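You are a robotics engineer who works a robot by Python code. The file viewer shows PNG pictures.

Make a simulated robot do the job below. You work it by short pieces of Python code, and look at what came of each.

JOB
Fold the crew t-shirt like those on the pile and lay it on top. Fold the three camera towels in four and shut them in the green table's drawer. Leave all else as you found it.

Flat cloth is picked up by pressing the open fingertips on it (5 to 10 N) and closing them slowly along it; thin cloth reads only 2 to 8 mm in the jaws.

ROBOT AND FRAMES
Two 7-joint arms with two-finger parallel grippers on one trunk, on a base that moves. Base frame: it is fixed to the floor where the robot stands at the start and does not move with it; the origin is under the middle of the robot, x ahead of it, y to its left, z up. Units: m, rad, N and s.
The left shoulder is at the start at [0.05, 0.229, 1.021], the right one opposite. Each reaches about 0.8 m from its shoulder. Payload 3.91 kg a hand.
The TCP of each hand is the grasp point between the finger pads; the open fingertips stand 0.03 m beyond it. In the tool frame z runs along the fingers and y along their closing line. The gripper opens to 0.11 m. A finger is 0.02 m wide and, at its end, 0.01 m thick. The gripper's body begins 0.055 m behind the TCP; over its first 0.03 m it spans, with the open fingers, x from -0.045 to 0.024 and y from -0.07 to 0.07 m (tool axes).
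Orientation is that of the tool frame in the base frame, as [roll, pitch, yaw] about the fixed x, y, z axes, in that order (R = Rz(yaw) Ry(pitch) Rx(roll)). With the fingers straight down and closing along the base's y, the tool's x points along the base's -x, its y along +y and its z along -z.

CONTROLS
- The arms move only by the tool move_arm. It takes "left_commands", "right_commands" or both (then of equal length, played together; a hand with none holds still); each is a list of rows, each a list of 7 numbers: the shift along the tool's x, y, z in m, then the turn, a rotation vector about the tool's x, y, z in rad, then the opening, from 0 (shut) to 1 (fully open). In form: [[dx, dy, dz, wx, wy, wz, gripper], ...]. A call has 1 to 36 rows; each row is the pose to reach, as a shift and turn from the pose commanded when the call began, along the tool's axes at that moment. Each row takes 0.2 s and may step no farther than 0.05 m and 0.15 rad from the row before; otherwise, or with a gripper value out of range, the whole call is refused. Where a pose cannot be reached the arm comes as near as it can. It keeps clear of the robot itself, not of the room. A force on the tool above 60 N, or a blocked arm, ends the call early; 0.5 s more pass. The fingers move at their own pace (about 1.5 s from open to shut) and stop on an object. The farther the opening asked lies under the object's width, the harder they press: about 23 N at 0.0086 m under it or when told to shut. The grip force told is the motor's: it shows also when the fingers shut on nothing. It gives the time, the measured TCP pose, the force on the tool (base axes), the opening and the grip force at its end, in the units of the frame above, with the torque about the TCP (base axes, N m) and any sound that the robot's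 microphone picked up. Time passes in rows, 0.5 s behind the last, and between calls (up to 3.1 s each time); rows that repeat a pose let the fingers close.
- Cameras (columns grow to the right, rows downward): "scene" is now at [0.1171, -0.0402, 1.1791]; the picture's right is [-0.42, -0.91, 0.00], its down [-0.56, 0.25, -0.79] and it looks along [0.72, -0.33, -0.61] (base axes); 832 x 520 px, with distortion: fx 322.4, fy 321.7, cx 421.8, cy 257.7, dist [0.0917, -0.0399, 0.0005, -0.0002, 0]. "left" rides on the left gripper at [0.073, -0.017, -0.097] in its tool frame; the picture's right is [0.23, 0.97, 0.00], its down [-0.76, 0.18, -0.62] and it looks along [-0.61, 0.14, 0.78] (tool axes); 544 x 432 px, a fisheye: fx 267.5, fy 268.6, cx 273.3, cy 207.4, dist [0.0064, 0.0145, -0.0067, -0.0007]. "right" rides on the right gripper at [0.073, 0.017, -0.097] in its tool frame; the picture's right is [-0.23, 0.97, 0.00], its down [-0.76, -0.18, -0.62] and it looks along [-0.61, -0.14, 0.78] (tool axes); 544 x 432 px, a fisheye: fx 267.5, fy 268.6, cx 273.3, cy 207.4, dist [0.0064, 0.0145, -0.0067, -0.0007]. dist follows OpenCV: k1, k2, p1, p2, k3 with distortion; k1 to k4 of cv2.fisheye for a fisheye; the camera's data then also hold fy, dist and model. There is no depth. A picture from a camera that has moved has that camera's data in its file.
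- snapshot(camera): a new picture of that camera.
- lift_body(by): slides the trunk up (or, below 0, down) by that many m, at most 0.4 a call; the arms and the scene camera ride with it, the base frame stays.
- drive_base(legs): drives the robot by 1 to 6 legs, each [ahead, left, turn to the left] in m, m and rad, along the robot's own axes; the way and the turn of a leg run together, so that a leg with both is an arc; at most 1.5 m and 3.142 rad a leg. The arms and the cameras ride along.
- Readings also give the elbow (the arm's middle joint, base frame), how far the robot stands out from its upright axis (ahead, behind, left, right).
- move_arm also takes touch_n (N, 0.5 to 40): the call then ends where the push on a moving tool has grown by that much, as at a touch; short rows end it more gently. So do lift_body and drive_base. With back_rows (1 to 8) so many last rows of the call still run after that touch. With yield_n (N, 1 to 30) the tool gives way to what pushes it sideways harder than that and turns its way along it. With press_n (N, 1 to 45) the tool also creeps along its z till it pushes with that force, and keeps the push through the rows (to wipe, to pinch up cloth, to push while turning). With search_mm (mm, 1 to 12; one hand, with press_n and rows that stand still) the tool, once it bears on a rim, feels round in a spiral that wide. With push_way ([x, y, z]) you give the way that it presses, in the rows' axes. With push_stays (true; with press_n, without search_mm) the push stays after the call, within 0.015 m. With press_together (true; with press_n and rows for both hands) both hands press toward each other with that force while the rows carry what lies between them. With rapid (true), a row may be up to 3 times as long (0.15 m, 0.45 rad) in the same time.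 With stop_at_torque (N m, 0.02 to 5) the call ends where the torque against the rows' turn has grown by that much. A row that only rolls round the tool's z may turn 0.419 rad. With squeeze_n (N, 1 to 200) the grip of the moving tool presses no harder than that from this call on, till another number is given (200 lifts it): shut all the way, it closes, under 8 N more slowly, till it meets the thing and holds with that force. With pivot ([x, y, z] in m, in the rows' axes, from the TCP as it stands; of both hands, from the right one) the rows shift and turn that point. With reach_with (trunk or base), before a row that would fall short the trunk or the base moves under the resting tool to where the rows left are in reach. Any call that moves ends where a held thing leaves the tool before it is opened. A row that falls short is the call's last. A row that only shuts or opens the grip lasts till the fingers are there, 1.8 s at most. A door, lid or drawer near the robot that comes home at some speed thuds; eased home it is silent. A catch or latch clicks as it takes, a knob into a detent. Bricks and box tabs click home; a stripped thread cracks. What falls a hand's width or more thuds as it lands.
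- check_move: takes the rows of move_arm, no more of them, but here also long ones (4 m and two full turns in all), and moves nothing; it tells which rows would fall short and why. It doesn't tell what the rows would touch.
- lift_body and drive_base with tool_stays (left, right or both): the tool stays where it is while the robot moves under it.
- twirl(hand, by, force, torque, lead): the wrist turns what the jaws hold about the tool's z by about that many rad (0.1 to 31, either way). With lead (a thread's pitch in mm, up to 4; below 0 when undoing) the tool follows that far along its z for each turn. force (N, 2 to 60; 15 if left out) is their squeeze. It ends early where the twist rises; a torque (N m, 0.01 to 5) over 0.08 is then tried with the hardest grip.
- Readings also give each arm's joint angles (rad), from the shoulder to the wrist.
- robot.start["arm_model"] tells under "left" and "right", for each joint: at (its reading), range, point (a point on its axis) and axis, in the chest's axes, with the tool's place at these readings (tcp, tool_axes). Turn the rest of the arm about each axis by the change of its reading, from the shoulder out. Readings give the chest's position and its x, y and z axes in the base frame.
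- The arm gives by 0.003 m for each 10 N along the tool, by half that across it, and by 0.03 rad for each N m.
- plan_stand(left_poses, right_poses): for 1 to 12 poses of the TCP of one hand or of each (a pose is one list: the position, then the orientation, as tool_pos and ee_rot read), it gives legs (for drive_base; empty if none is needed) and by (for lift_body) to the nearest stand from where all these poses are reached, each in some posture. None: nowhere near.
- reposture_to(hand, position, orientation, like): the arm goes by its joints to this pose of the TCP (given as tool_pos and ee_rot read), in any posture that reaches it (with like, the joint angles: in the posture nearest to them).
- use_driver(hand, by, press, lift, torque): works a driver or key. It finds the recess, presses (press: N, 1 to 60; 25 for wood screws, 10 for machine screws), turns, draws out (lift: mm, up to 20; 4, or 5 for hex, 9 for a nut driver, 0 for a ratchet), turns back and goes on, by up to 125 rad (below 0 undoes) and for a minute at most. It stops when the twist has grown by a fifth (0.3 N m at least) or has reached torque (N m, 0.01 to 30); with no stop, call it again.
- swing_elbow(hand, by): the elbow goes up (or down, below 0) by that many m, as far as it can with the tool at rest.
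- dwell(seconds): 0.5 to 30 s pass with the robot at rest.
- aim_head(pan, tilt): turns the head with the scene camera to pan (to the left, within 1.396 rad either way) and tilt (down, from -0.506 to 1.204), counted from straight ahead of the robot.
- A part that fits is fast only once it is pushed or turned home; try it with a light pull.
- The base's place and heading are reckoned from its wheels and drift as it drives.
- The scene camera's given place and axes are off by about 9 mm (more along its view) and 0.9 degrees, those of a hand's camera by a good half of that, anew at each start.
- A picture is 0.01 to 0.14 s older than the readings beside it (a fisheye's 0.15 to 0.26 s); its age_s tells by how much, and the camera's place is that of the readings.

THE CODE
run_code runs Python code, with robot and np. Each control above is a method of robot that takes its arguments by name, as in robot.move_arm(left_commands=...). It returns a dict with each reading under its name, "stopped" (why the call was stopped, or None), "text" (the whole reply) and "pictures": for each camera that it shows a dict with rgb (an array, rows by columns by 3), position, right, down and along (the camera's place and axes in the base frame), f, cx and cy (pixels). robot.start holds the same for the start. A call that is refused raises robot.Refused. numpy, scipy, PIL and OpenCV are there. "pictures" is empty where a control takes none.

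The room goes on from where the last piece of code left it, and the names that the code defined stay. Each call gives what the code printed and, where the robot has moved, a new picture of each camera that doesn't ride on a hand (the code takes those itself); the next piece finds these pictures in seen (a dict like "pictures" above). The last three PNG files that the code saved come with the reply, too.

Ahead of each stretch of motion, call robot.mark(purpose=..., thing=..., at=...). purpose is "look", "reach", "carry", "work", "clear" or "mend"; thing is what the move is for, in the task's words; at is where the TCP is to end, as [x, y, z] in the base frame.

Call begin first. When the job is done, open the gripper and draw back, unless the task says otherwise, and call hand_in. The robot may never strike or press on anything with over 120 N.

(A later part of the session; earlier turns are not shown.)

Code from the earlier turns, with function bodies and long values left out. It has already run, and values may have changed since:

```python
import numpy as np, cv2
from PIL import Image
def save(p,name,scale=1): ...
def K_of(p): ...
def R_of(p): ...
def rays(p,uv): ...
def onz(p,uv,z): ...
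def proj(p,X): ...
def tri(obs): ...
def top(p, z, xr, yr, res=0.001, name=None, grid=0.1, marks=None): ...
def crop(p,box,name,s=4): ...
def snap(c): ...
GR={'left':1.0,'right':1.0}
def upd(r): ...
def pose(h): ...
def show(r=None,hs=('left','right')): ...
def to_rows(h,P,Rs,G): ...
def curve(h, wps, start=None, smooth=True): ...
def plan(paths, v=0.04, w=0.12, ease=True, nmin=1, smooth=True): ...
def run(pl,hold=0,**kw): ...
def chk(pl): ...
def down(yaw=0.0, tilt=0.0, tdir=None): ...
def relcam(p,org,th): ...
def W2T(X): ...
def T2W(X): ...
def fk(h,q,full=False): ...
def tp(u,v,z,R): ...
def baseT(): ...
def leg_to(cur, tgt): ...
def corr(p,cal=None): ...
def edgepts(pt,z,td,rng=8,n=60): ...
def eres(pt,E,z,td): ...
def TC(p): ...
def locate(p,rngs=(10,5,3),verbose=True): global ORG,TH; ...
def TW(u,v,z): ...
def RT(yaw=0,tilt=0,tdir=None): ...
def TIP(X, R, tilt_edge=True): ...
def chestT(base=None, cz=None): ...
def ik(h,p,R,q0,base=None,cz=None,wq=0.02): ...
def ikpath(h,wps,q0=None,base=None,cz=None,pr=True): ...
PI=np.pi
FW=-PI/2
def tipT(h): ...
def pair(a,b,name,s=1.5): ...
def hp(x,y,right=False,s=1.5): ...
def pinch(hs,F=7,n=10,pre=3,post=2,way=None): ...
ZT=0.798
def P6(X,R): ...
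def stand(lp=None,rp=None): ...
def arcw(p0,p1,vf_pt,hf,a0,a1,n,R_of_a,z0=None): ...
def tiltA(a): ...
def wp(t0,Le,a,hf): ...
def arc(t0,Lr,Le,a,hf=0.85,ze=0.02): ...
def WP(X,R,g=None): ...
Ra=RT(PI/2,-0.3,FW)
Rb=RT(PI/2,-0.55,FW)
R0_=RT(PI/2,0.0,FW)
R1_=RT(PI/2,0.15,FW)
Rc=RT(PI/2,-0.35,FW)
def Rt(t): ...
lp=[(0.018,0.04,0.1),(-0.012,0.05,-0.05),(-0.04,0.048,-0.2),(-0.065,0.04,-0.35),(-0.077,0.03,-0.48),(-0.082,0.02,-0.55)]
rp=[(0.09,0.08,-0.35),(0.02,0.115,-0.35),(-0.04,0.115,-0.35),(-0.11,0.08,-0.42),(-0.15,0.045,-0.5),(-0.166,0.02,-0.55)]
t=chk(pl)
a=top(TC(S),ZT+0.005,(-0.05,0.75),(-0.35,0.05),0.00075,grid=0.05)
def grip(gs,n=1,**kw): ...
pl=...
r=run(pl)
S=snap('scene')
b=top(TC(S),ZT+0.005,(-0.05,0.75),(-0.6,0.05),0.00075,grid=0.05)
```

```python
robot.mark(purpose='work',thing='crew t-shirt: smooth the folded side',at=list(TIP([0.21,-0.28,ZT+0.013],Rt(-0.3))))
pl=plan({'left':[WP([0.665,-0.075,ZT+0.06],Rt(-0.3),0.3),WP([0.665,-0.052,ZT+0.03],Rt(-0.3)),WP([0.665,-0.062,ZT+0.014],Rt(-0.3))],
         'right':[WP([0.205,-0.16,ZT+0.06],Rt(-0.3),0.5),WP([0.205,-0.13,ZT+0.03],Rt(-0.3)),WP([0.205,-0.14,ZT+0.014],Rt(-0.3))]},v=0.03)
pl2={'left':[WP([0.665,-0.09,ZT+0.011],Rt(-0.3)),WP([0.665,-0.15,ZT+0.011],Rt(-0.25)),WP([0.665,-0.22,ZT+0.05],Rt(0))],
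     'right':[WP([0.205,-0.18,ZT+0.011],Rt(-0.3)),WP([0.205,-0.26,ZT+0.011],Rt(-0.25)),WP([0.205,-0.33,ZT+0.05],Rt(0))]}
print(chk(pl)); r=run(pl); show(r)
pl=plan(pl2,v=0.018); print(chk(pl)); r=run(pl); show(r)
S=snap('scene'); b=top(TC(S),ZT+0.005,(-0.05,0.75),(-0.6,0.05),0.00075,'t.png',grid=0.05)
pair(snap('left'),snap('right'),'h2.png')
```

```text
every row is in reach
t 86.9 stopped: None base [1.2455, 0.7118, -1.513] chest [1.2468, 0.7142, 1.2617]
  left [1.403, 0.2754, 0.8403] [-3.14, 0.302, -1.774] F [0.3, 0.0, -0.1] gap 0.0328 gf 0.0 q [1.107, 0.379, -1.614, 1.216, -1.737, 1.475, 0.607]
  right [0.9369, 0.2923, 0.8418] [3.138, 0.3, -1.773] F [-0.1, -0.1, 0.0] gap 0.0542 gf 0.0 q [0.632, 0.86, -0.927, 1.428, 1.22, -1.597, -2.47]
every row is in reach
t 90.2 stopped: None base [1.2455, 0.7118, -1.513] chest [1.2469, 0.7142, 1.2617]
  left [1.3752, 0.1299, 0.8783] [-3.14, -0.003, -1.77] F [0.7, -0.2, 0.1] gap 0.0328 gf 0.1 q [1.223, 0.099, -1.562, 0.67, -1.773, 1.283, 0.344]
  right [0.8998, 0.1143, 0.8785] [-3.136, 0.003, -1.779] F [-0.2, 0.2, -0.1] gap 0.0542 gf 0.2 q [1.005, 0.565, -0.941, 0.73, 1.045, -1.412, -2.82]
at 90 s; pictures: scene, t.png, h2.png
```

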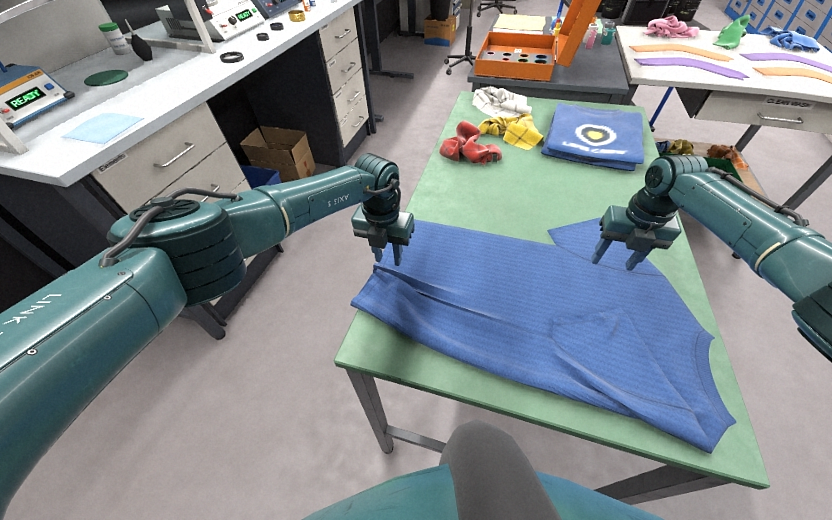

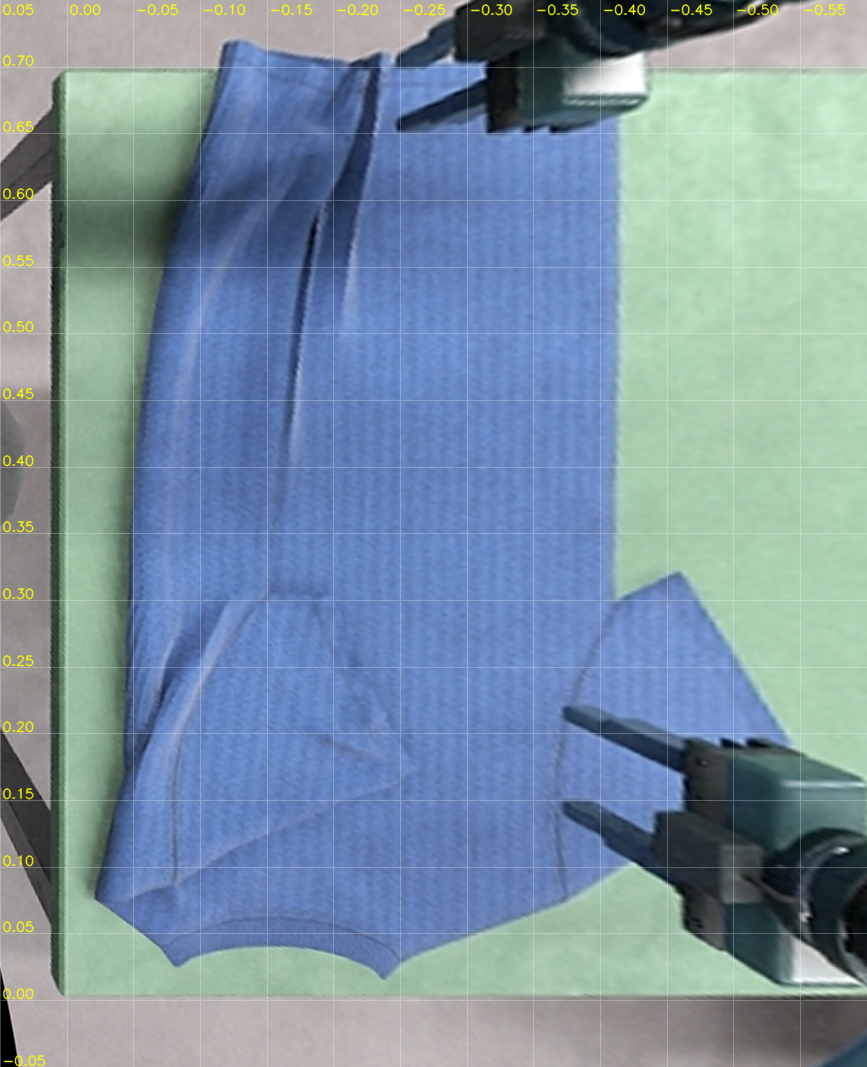

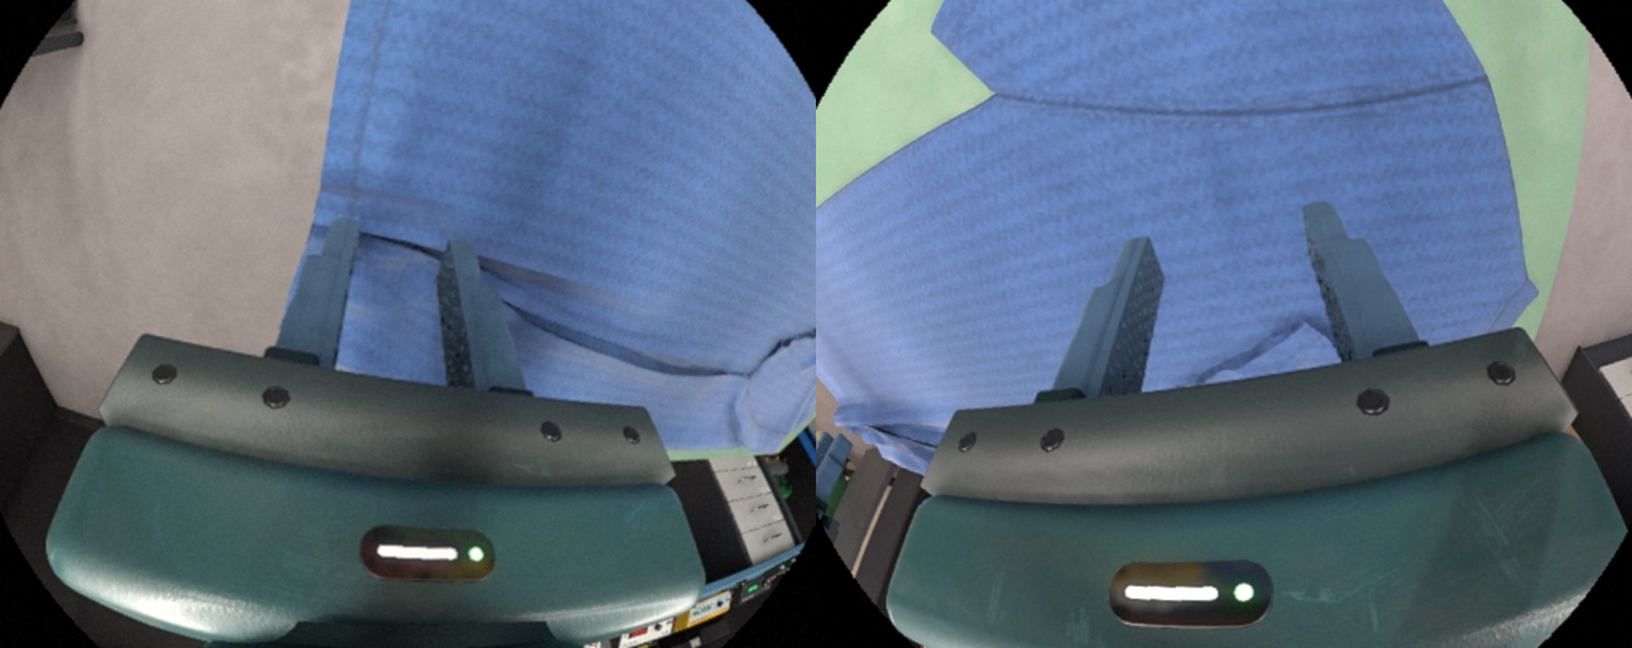

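```python
robot.mark(purpose='mend',thing='crew t-shirt: hem end dragged inward',at=list(TIP([0.665,-0.055,ZT+0.006],Rt(0))))
pl=plan({'left':[WP([0.662,-0.16,ZT+0.045],Rt(0)),WP([0.662,-0.135,ZT+0.025],Rt(0))]},v=0.025); r=run(pl)
pl=plan({'left':[WP([0.662,-0.135,ZT-0.002],Rt(0))]},v=0.004,ease=False); r=run(pl,touch_n=2); show(r,['left']); t0=tipT('left'); print(t0)
pl=plan({'left':[WP([0.66,-0.053,t0[2]],Rt(0))]},v=0.012); r=run(pl); show(r,['left'])
S=snap('scene'); b=top(TC(S),ZT+0.005,(-0.05,0.75),(-0.6,0.05),0.00075,'t.png',grid=0.05)
pair(snap('left'),snap('right'),'h2.png')
```

```text
STOPPED stopped in row 7 (left hand): the force on the tool changed by as much as was asked; the commanded pose now lies on the row's line, as far along as the tool got
t 93.5 stopped: stopped in row 7 (left hand): the force on the tool changed by as much as was asked; the commanded pose now lies on the row's line, as far along as the tool got base [1.2455, 0.7118, -1.513] chest [1.2467, 0.7144, 1.2616]
  left [1.3865, 0.2135, 0.8335] [3.14, 0.005, -1.771] F [0.2, -0.2, 1.2] gap 0.0328 gf 0.0 q [1.127, 0.351, -1.635, 1.171, -1.88, 1.222, 0.632]
[ 0.66096424 -0.13555102  0.80350041]
t 95.4 stopped: None base [1.2455, 0.7118, -1.513] chest [1.2467, 0.7143, 1.2617]
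  left [1.4032, 0.2948, 0.8332] [3.138, 0.0, -1.779] F [-0.4, -1.3, 2.9] gap 0.0328 gf 0.0 q [1.091, 0.56, -1.686, 1.585, -2.004, 1.222, 0.86]
at 96 s; pictures: scene, t.png, h2.png
```

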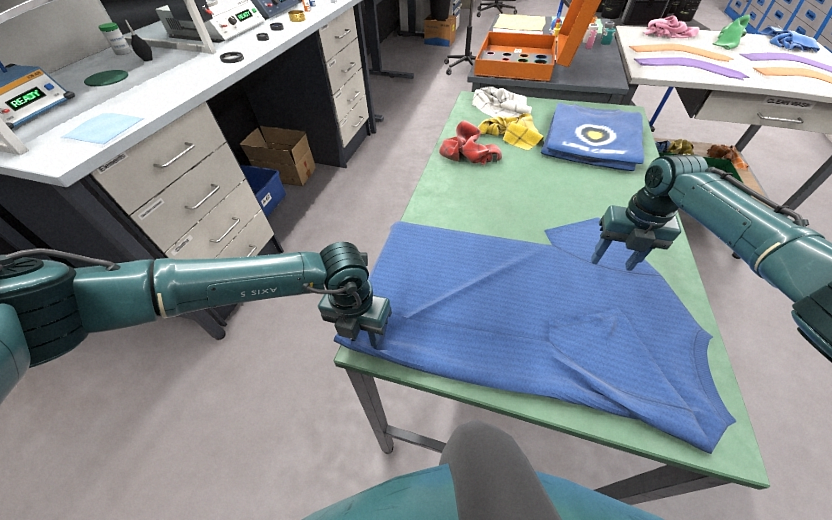

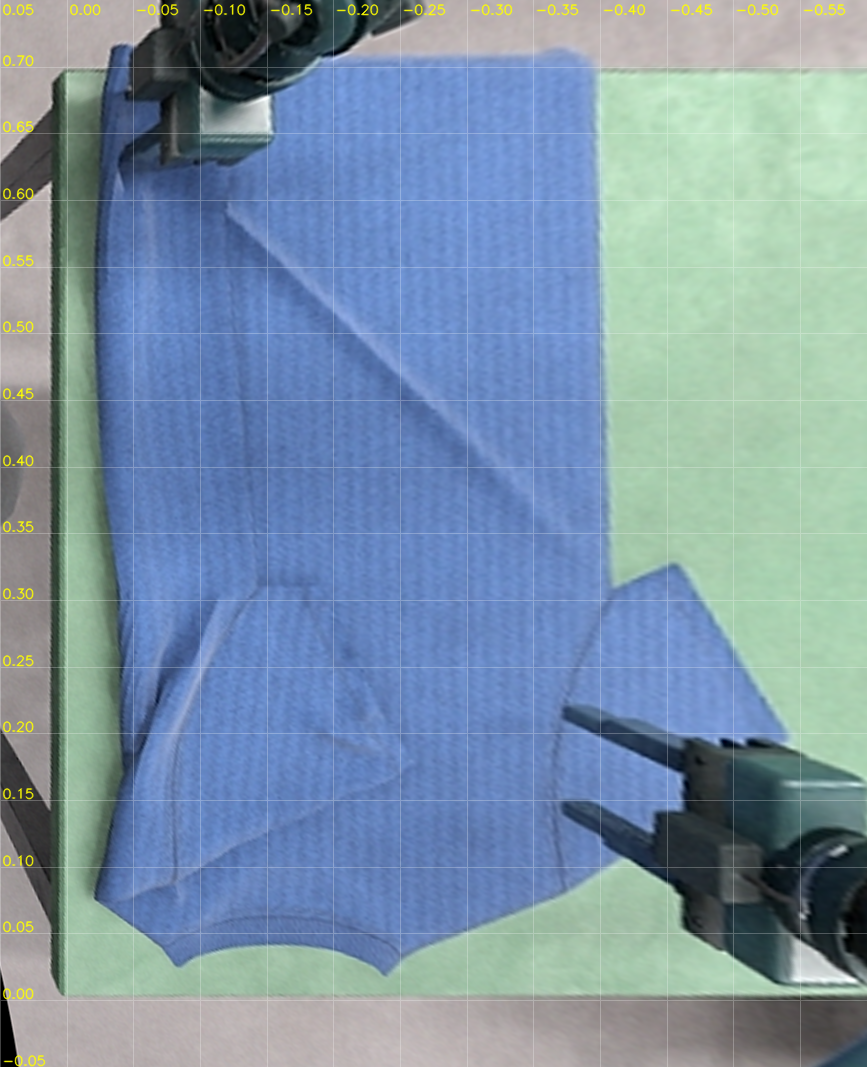

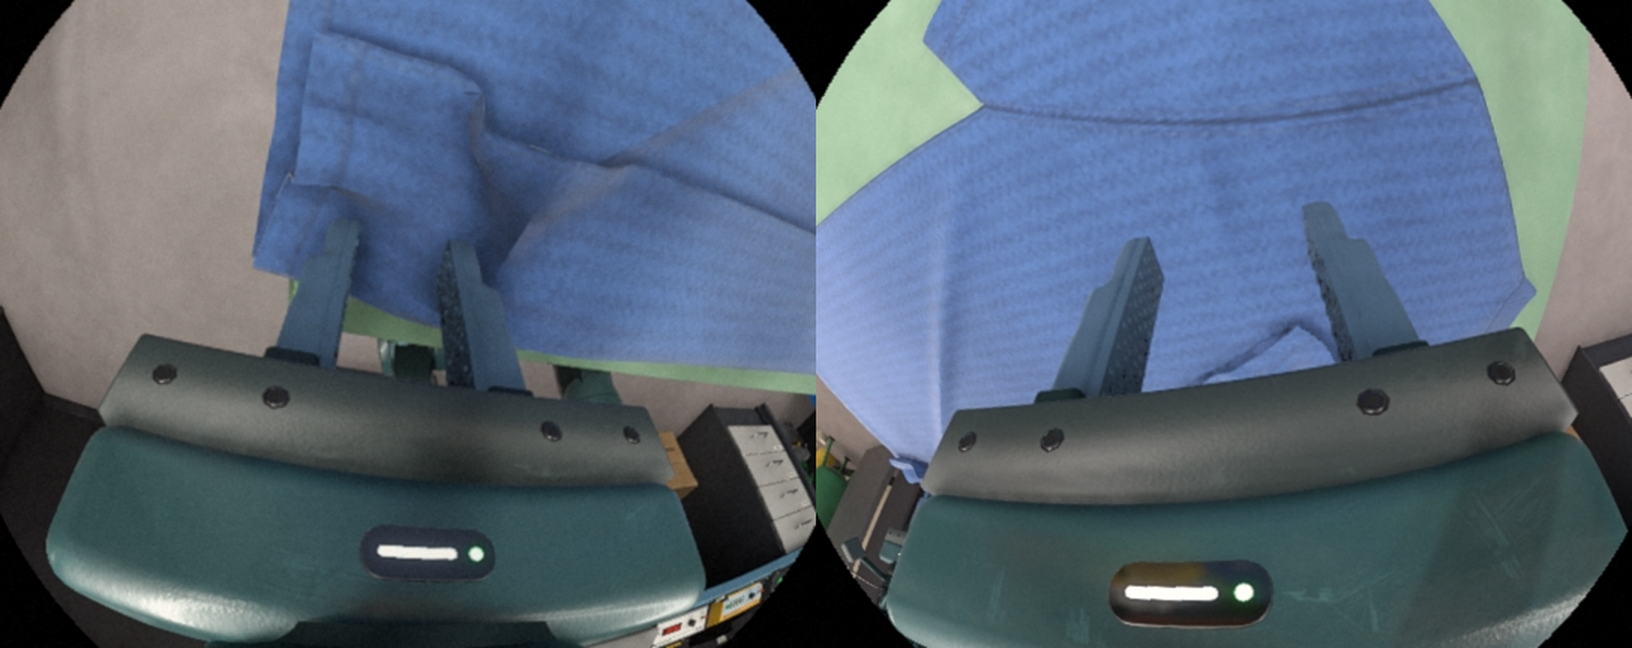

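```python
Rf=Rt(0.8)
gL=[0.665,-0.392]; gR=[0.205,-0.52]
robot.mark(purpose='reach',thing='crew t-shirt, far hem corner and far sleeve',at=list(TIP([*gL,ZT+0.007],Rf)))
pl=plan({'left':[WP([0.66,-0.056,ZT+0.035],Rt(0)),WP([0.665,-0.27,ZT+0.07],Rt(0.5),0.3)],'right':[WP([0.205,-0.34,ZT+0.055],Rt(0.05)),WP([0.205,-0.40,ZT+0.07],Rt(0.5),0.3)]},v=0.035)
print(chk(pl)); r=run(pl); show(r)
S=snap('scene'); top(TC(S),ZT+0.003,(-0.05,0.75),(-0.6,0.05),0.00075,'t.png',grid=0.05,marks=[gL,gR])
r=upd(robot.lift_body(by=-0.18,tool_stays='both')); show(r); print(r['stands out'],r['left_elbow'],r['right_elbow'])
pl=plan({'left':[WP([*gL,ZT+0.04],Rf,0.3)],'right':[WP([*gR,ZT+0.04],Rf,0.3)]},v=0.03)
t=chk(pl); print(t)
if t.startswith('every'):
    r=run(pl); show(r); print(tipT('left'),tipT('right'))
    L=snap('left'); R=snap('right'); pair(L,R,'h.png')
    a=top(TC(L),ZT+0.002,(0.55,0.8),(-0.52,-0.27),0.0005,grid=0.05,marks=[gL]); b=top(TC(R),ZT+0.002,(0.08,0.33),(-0.63,-0.38),0.0005,grid=0.05,marks=[gR])
    n=min(len(a),len(b)); Image.fromarray(np.hstack([a[:n],b[:n]])).save('t2.png')
```

```text
every row is in reach
t 98.3 stopped: None base [1.2455, 0.7118, -1.513] chest [1.2467, 0.7142, 1.261]
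  left [1.3666, 0.0949, 0.8944] [-3.14, -0.501, -1.77] F [-0.1, -0.2, -0.1] gap 0.0328 gf 0.0 q [1.185, 0.316, -1.578, 1.105, -2.192, 0.894, 0.735]
  right [0.8893, 0.0597, 0.894] [-3.138, -0.497, -1.773] F [0.0, 0.3, 0.1] gap 0.034 gf 0.1 q [0.887, 0.684, -0.929, 1.012, 0.803, -0.991, -2.599]
t 101.5 stopped: None base [1.2455, 0.7118, -1.513] chest [1.2469, 0.7141, 1.0826]
  left [1.3665, 0.0954, 0.8948] [-3.14, -0.504, -1.77] F [0.4, -0.1, 0.2] gap 0.0328 gf 0.1 q [1.468, 0.414, -1.478, 1.349, -2.004, 1.213, 0.731]
  right [0.8901, 0.0601, 0.8953] [3.138, -0.499, -1.77] F [-0.2, 0.0, 0.0] gap 0.034 gf 0.1 q [1.131, 0.805, -0.878, 1.271, 0.897, -1.389, -2.583]
[0.66, 0.3, 0.4, 0.51] [1.601, 0.3931, 1.0542] [0.8208, 0.4289, 0.9978]
every row is in reach
t 103.2 stopped: None base [1.2455, 0.7118, -1.513] chest [1.2468, 0.714, 1.0826]
  left [1.343, -0.0174, 0.8575] [-3.135, -0.794, -1.778] F [0.0, -0.5, 0.2] gap 0.0328 gf 0.1 q [1.37, 0.136, -1.475, 0.778, -2.159, 0.761, 0.567]
  right [0.8664, -0.0505, 0.858] [-3.14, -0.797, -1.773] F [0.2, 0.5, 0.3] gap 0.034 gf 0.0 q [1.199, 0.538, -0.894, 0.661, 0.745, -0.831, -2.779]
[ 0.66485236 -0.39202797  0.83647051] [ 0.20456265 -0.52021627  0.83703436]
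at 103 s; pictures: scene, t.png, h.png, t2.png
```

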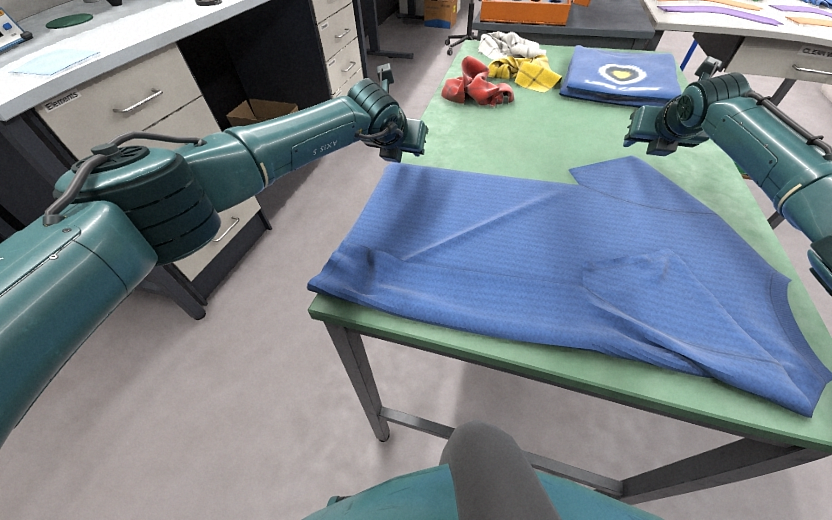

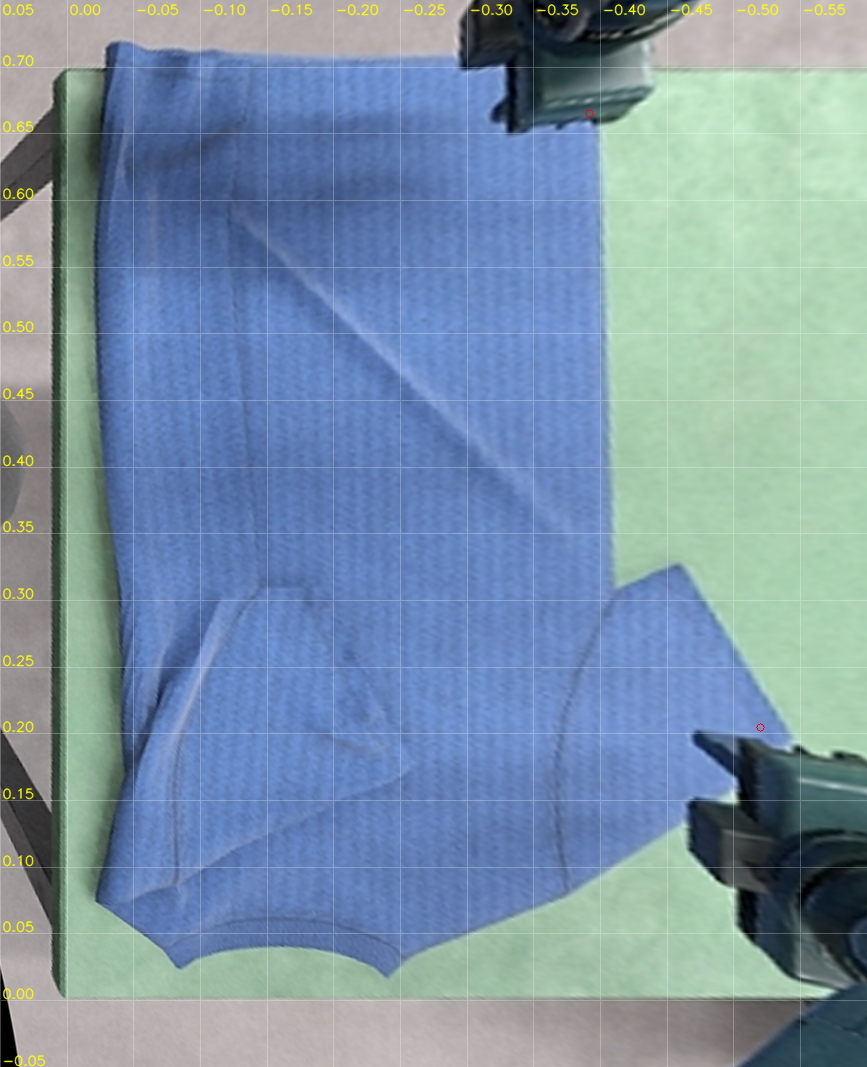

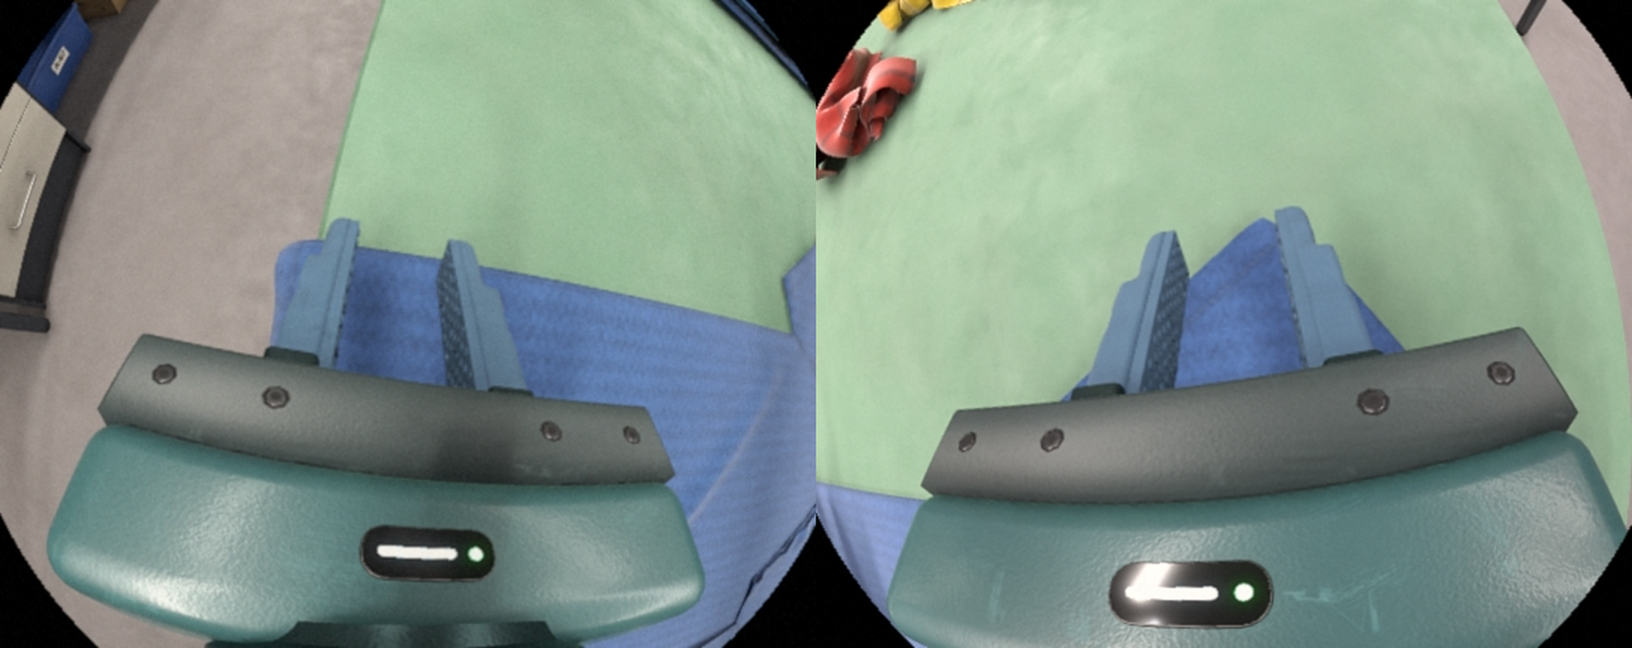

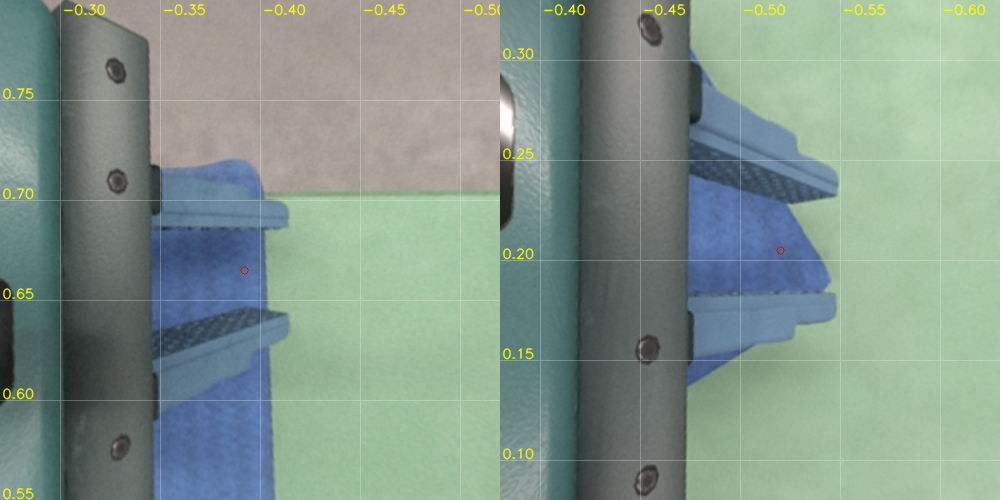

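```python
gL=[0.671,-0.398]; gR=[0.198,-0.525]
pl=plan({'left':[WP([*gL,ZT+0.02],Rf),WP([*gL,ZT-0.002],Rf)],'right':[WP([*gR,ZT+0.02],Rf),WP([*gR,ZT-0.002],Rf)]},v=0.005,ease=False)
r=run(pl,touch_n=2.5); show(r); print(tipT('left'),tipT('right'))
r=pinch(['left','right'],n=4,pre=3,post=2); show(r); print(tipT('left'),tipT('right'))
pair(snap('left'),snap('right'),'h.png')
```

```text
STOPPED stopped in row 9 (left hand): the force on the tool changed by as much as was asked; the commanded pose now lies on the row's line, as far along as the tool got
t 105.5 stopped: stopped in row 9 (left hand): the force on the tool changed by as much as was asked; the commanded pose now lies on the row's line, as far along as the tool got base [1.2455, 0.7118, -1.513] chest [1.2469, 0.7141, 1.0826]
  left [1.3483, -0.024, 0.8263] [3.14, -0.806, -1.771] F [-0.1, -0.4, 1.3] gap 0.0328 gf 0.1 q [1.319, 0.094, -1.473, 0.663, -2.149, 0.672, 0.511]
  right [0.8591, -0.0541, 0.8262] [-3.137, -0.799, -1.775] F [0.3, 0.2, 1.1] gap 0.031 gf 0.0 q [1.19, 0.482, -0.881, 0.51, 0.777, -0.724, -2.859]
[ 0.67127437 -0.39767991  0.80552832] [ 0.1981812  -0.52525068  0.80527751]
t 108.2 stopped: None base [1.2455, 0.7118, -1.513] chest [1.2467, 0.7155, 1.0825]
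  left [1.3467, -0.0236, 0.8259] [3.133, -0.815, -1.766] F [-1.0, -0.1, 6.4] gap 0.0037 gf 19.5 q [1.314, 0.093, -1.473, 0.66, -2.154, 0.66, 0.518]
  right [0.8602, -0.0538, 0.8257] [-3.13, -0.815, -1.778] F [0.2, -0.5, 7.5] gap 0.0032 gf 15.7 q [1.178, 0.483, -0.88, 0.518, 0.77, -0.705, -2.848]
[ 0.66952617 -0.39779583  0.80532471] [ 0.19934238 -0.52506791  0.80512533]
at 108 s; pictures: scene, h.png
```

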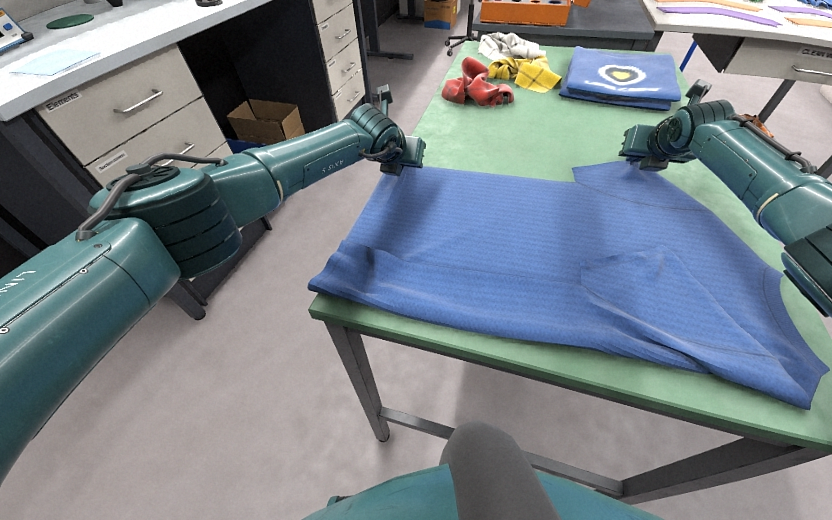

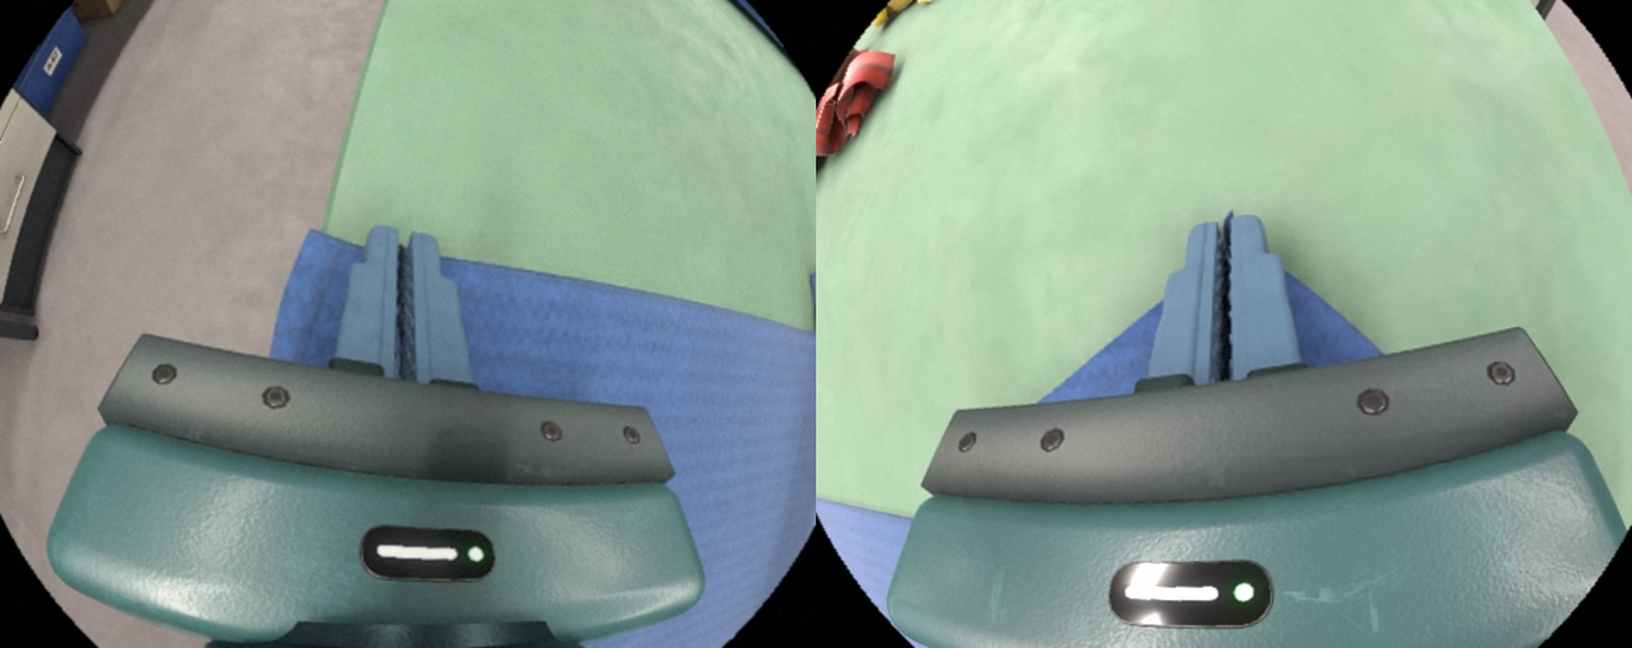

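```python
lp=[(-0.385,0.025,0.8),(-0.36,0.045,0.8),(-0.325,0.058,0.8),(-0.29,0.06,0.85),(-0.262,0.05,0.9),(-0.248,0.038,0.95),(-0.24,0.027,1.0)]
rp=[(-0.505,0.04,0.8),(-0.455,0.095,0.8),(-0.38,0.14,0.8),(-0.30,0.15,0.85),(-0.225,0.12,0.9),(-0.17,0.075,0.95),(-0.14,0.032,1.0)]
pl=plan({'left':[WP([0.669,v,ZT+z],Rt(t)) for v,z,t in lp],'right':[WP([0.203,v,ZT+z],Rt(t)) for v,z,t in rp]},v=0.024)
t=chk(pl); print(t)
ikpath('right',[WP([0.203,v,ZT+z],Rt(t)) for v,z,t in rp]);
S=snap('scene'); top(TC(S),ZT+0.003,(-0.05,0.75),(-0.6,0.05),0.00075,'t.png',grid=0.05)
```

```text
right hand would fall short: row 20, 21, 22 (row 20: joint 4 at its end (1 is at the shoulder); short by 0.012 m and 0.017 rad; the last pose is in reach with the trunk moved by 0.05 m; with reach_with the robot looks for a place from which the rows are in reach)
right [ 0.2  -0.48  0.86] err 0.000 [ 1.15  0.61 -0.9   0.82  0.72 -0.88 -2.69] elbow [ 0.3  -0.39 -0.1 ]
right [ 0.2  -0.43  0.91] err 0.000 [ 1.1   0.8  -0.87  1.24  0.71 -1.1  -2.54] elbow [ 0.26 -0.44 -0.09]
right [ 0.2  -0.36  0.96] err 0.000 [ 1.05  0.99 -0.82  1.65  0.76 -1.3  -2.38] elbow [ 0.22 -0.48 -0.08]
right [ 0.2  -0.28  0.97] err 0.000 [ 0.93  1.19 -0.78  2.03  0.75 -1.35 -2.16] elbow [ 0.16 -0.51 -0.07]
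right [ 0.2  -0.2   0.94] err 0.000 [ 0.74  1.39 -0.8   2.34  0.6  -1.28 -1.89] elbow [ 0.11 -0.53 -0.04]
right [ 0.2  -0.15  0.89] err 0.017 [ 0.62  1.47 -0.97  2.45  0.31 -1.21 -1.65] elbow [ 0.09 -0.54 -0.03]
right [ 0.2  -0.11  0.85] err 0.024 [ 0.53  1.44 -1.2   2.45 -0.11 -1.21 -1.41] elbow [ 0.09 -0.53 -0.05]
at 108 s; pictures: scene, t.png
```

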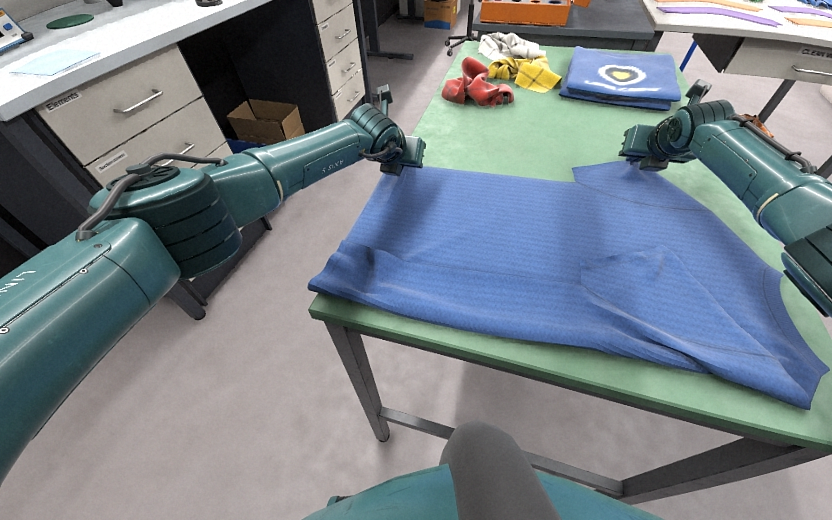

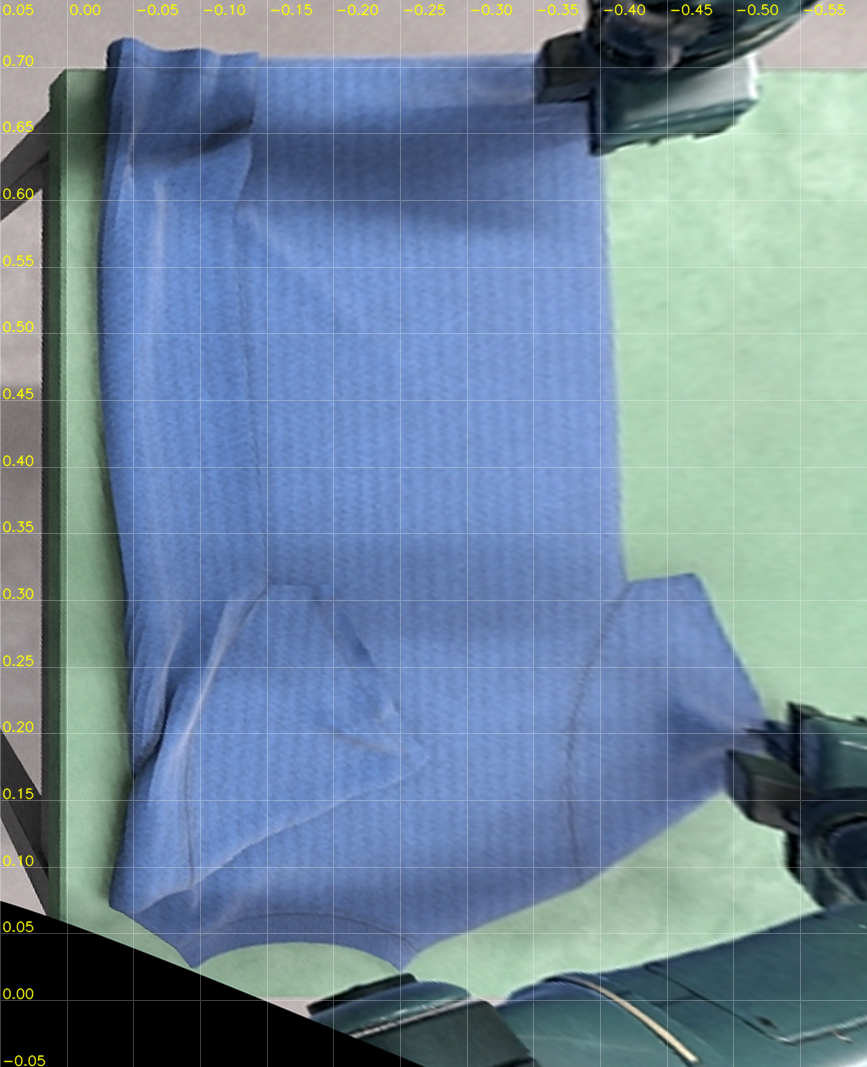

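```python
robot.mark(purpose='work',thing='crew t-shirt: fold the far side in',at=list(TIP([0.203,-0.15,ZT+0.03],Rt(1.0))))
lp=[(-0.385,0.025,0.8),(-0.36,0.045,0.8),(-0.325,0.058,0.8),(-0.29,0.06,0.85),(-0.262,0.05,0.9),(-0.248,0.038,0.95),(-0.24,0.027,1.0)]
rp=[(-0.505,0.04,0.8),(-0.455,0.095,0.8),(-0.385,0.135,0.8),(-0.31,0.142,0.85),(-0.24,0.115,0.9),(-0.19,0.072,0.95),(-0.16,0.032,1.0)]
pl=plan({'left':[WP([0.669,v,ZT+z],Rt(t)) for v,z,t in lp[:4]],'right':[WP([0.203,v,ZT+z],Rt(t)) for v,z,t in rp[:4]]},v=0.024)
r=run(pl); show(r)
r=upd(robot.lift_body(by=0.18,tool_stays='both')); show(r)
pl=plan({'left':[WP([0.669,v,ZT+z],Rt(t)) for v,z,t in lp[4:]],'right':[WP([0.206,v,ZT+z],Rt(t)) for v,z,t in rp[4:]]},v=0.022)
t=chk(pl); print(t)
if t.startswith('every'):
    r=run(pl); show(r)
S=snap('scene'); top(TC(S),ZT+0.005,(-0.05,0.75),(-0.6,0.05),0.00075,'t.png',grid=0.05)
pair(snap('left'),snap('right'),'h.png')
```

```text
t 111.3 stopped: None base [1.2455, 0.7118, -1.513] chest [1.2467, 0.7142, 1.0827]
  left [1.3695, 0.0821, 0.8735] [-3.136, -0.838, -1.777] F [-0.3, -0.4, 0.0] gap 0.0035 gf 19.1 q [1.333, 0.511, -1.487, 1.513, -2.436, 0.955, 0.967]
  right [0.908, 0.1546, 0.9573] [3.133, -0.834, -1.775] F [-0.3, -0.1, 0.0] gap 0.0032 gf 15.3 q [0.929, 1.15, -0.787, 1.979, 0.726, -1.346, -2.182]
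t 114.4 stopped: None base [1.2455, 0.7118, -1.513] chest [1.2468, 0.7142, 1.2599]
  left [1.3685, 0.082, 0.8725] [-3.138, -0.836, -1.78] F [-0.3, -0.4, 0.0] gap 0.0035 gf 19.7 q [1.047, 0.367, -1.569, 1.159, -2.754, 0.63, 1.114]
  right [0.9082, 0.1549, 0.9562] [3.129, -0.834, -1.77] F [0.1, 0.1, -0.1] gap 0.0032 gf 15.1 q [0.616, 1.068, -0.939, 1.812, 0.342, -0.995, -1.958]
left hand would fall short: row 3, 4, 5, 6, 7, 8, 9, 10 (row 3: joint 5 at its end (1 is at the shoulder); short by 0.008 m and 0.017 rad; another posture of the arm reaches the last pose; with reach_with the robot looks for a place from which the rows are in reach)
at 115 s; pictures: scene, t.png, h.png
```

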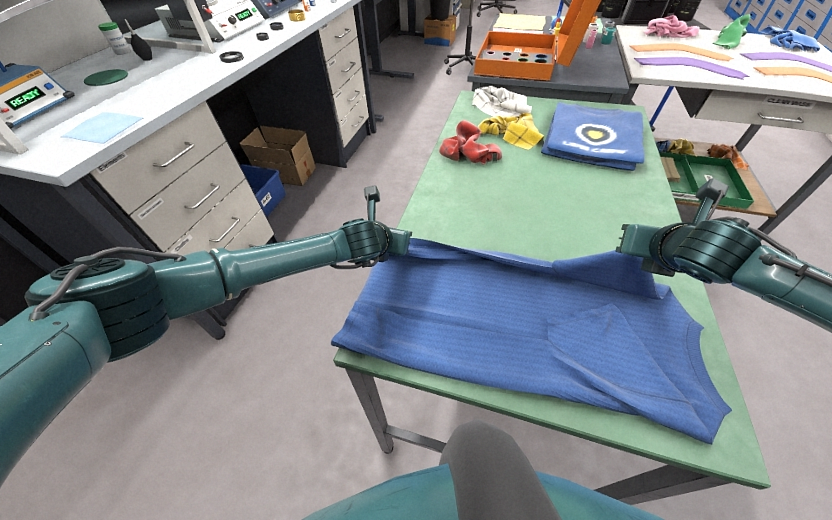

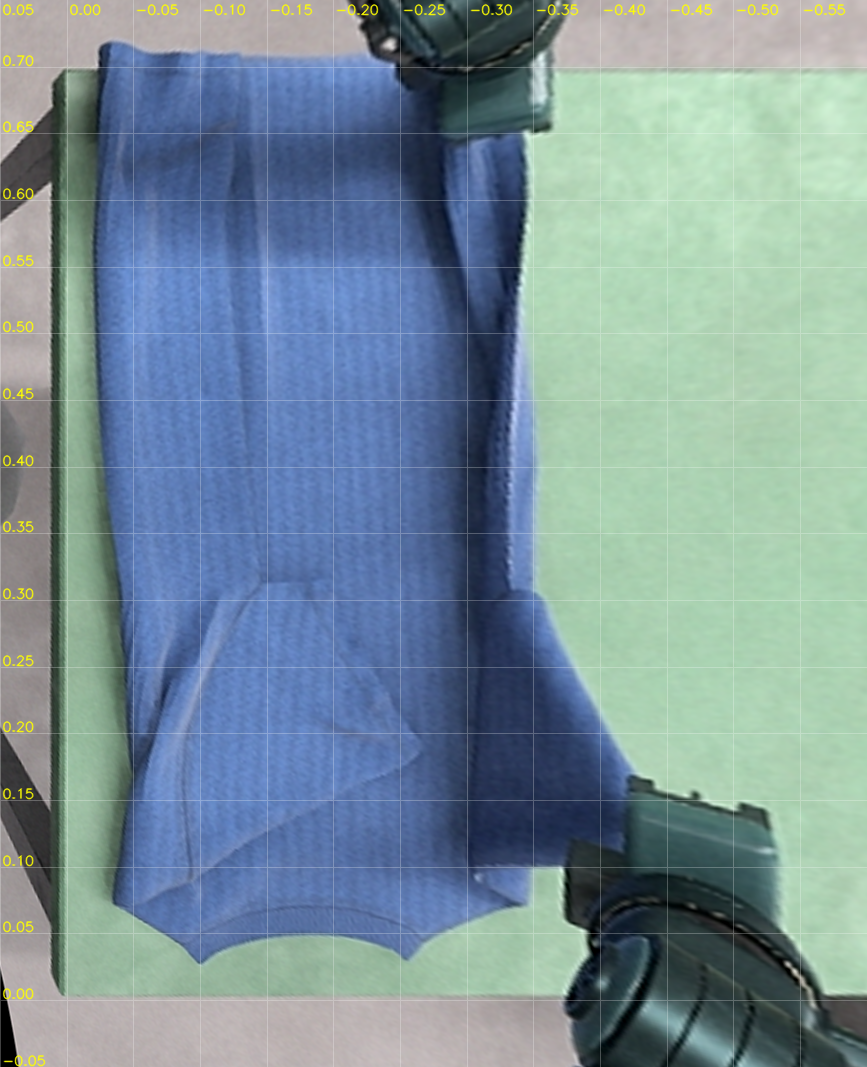

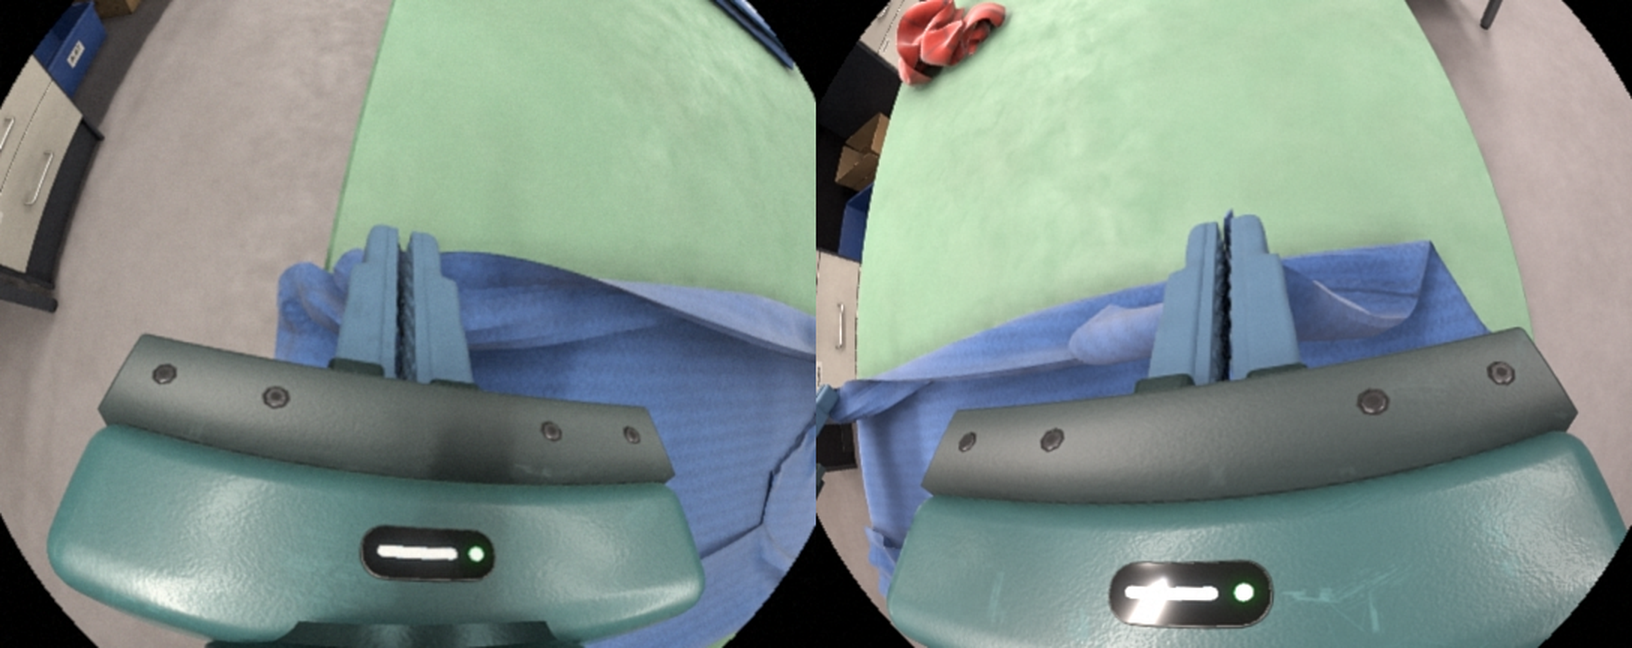

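```python
r=upd(robot.swing_elbow(hand='left',by=0.08)); show(r,['left'])
pl=plan({'left':[WP([0.669,v,ZT+z],Rt(t)) for v,z,t in lp[4:]],'right':[WP([0.206,v,ZT+z],Rt(t)) for v,z,t in rp[4:]]},v=0.022)
t=chk(pl); print(t)
if t.startswith('every'):
    r=run(pl); show(r)
S=snap('scene'); top(TC(S),ZT+0.005,(-0.05,0.75),(-0.6,0.05),0.00075,'t.png',grid=0.05)
pair(snap('left'),snap('right'),'h.png')
```

```text
t 116.3 stopped: None base [1.2455, 0.7118, -1.513] chest [1.247, 0.7141, 1.2627]
  left [1.3693, 0.0817, 0.8732] [-3.138, -0.834, -1.78] F [-0.2, -0.3, 0.0] gap 0.0035 gf 19.8 q [1.382, 0.257, -2.218, 1.152, -2.742, 0.485, 1.728]
left hand would fall short: row 3, 4, 5, 6, 7, 8, 9, 10 (row 3: joint 5 at its end (1 is at the shoulder); short by 0.008 m and 0.017 rad; another posture of the arm reaches the last pose; with reach_with the robot looks for a place from which the rows are in reach)
at 117 s; pictures: scene, t.png, h.png
```

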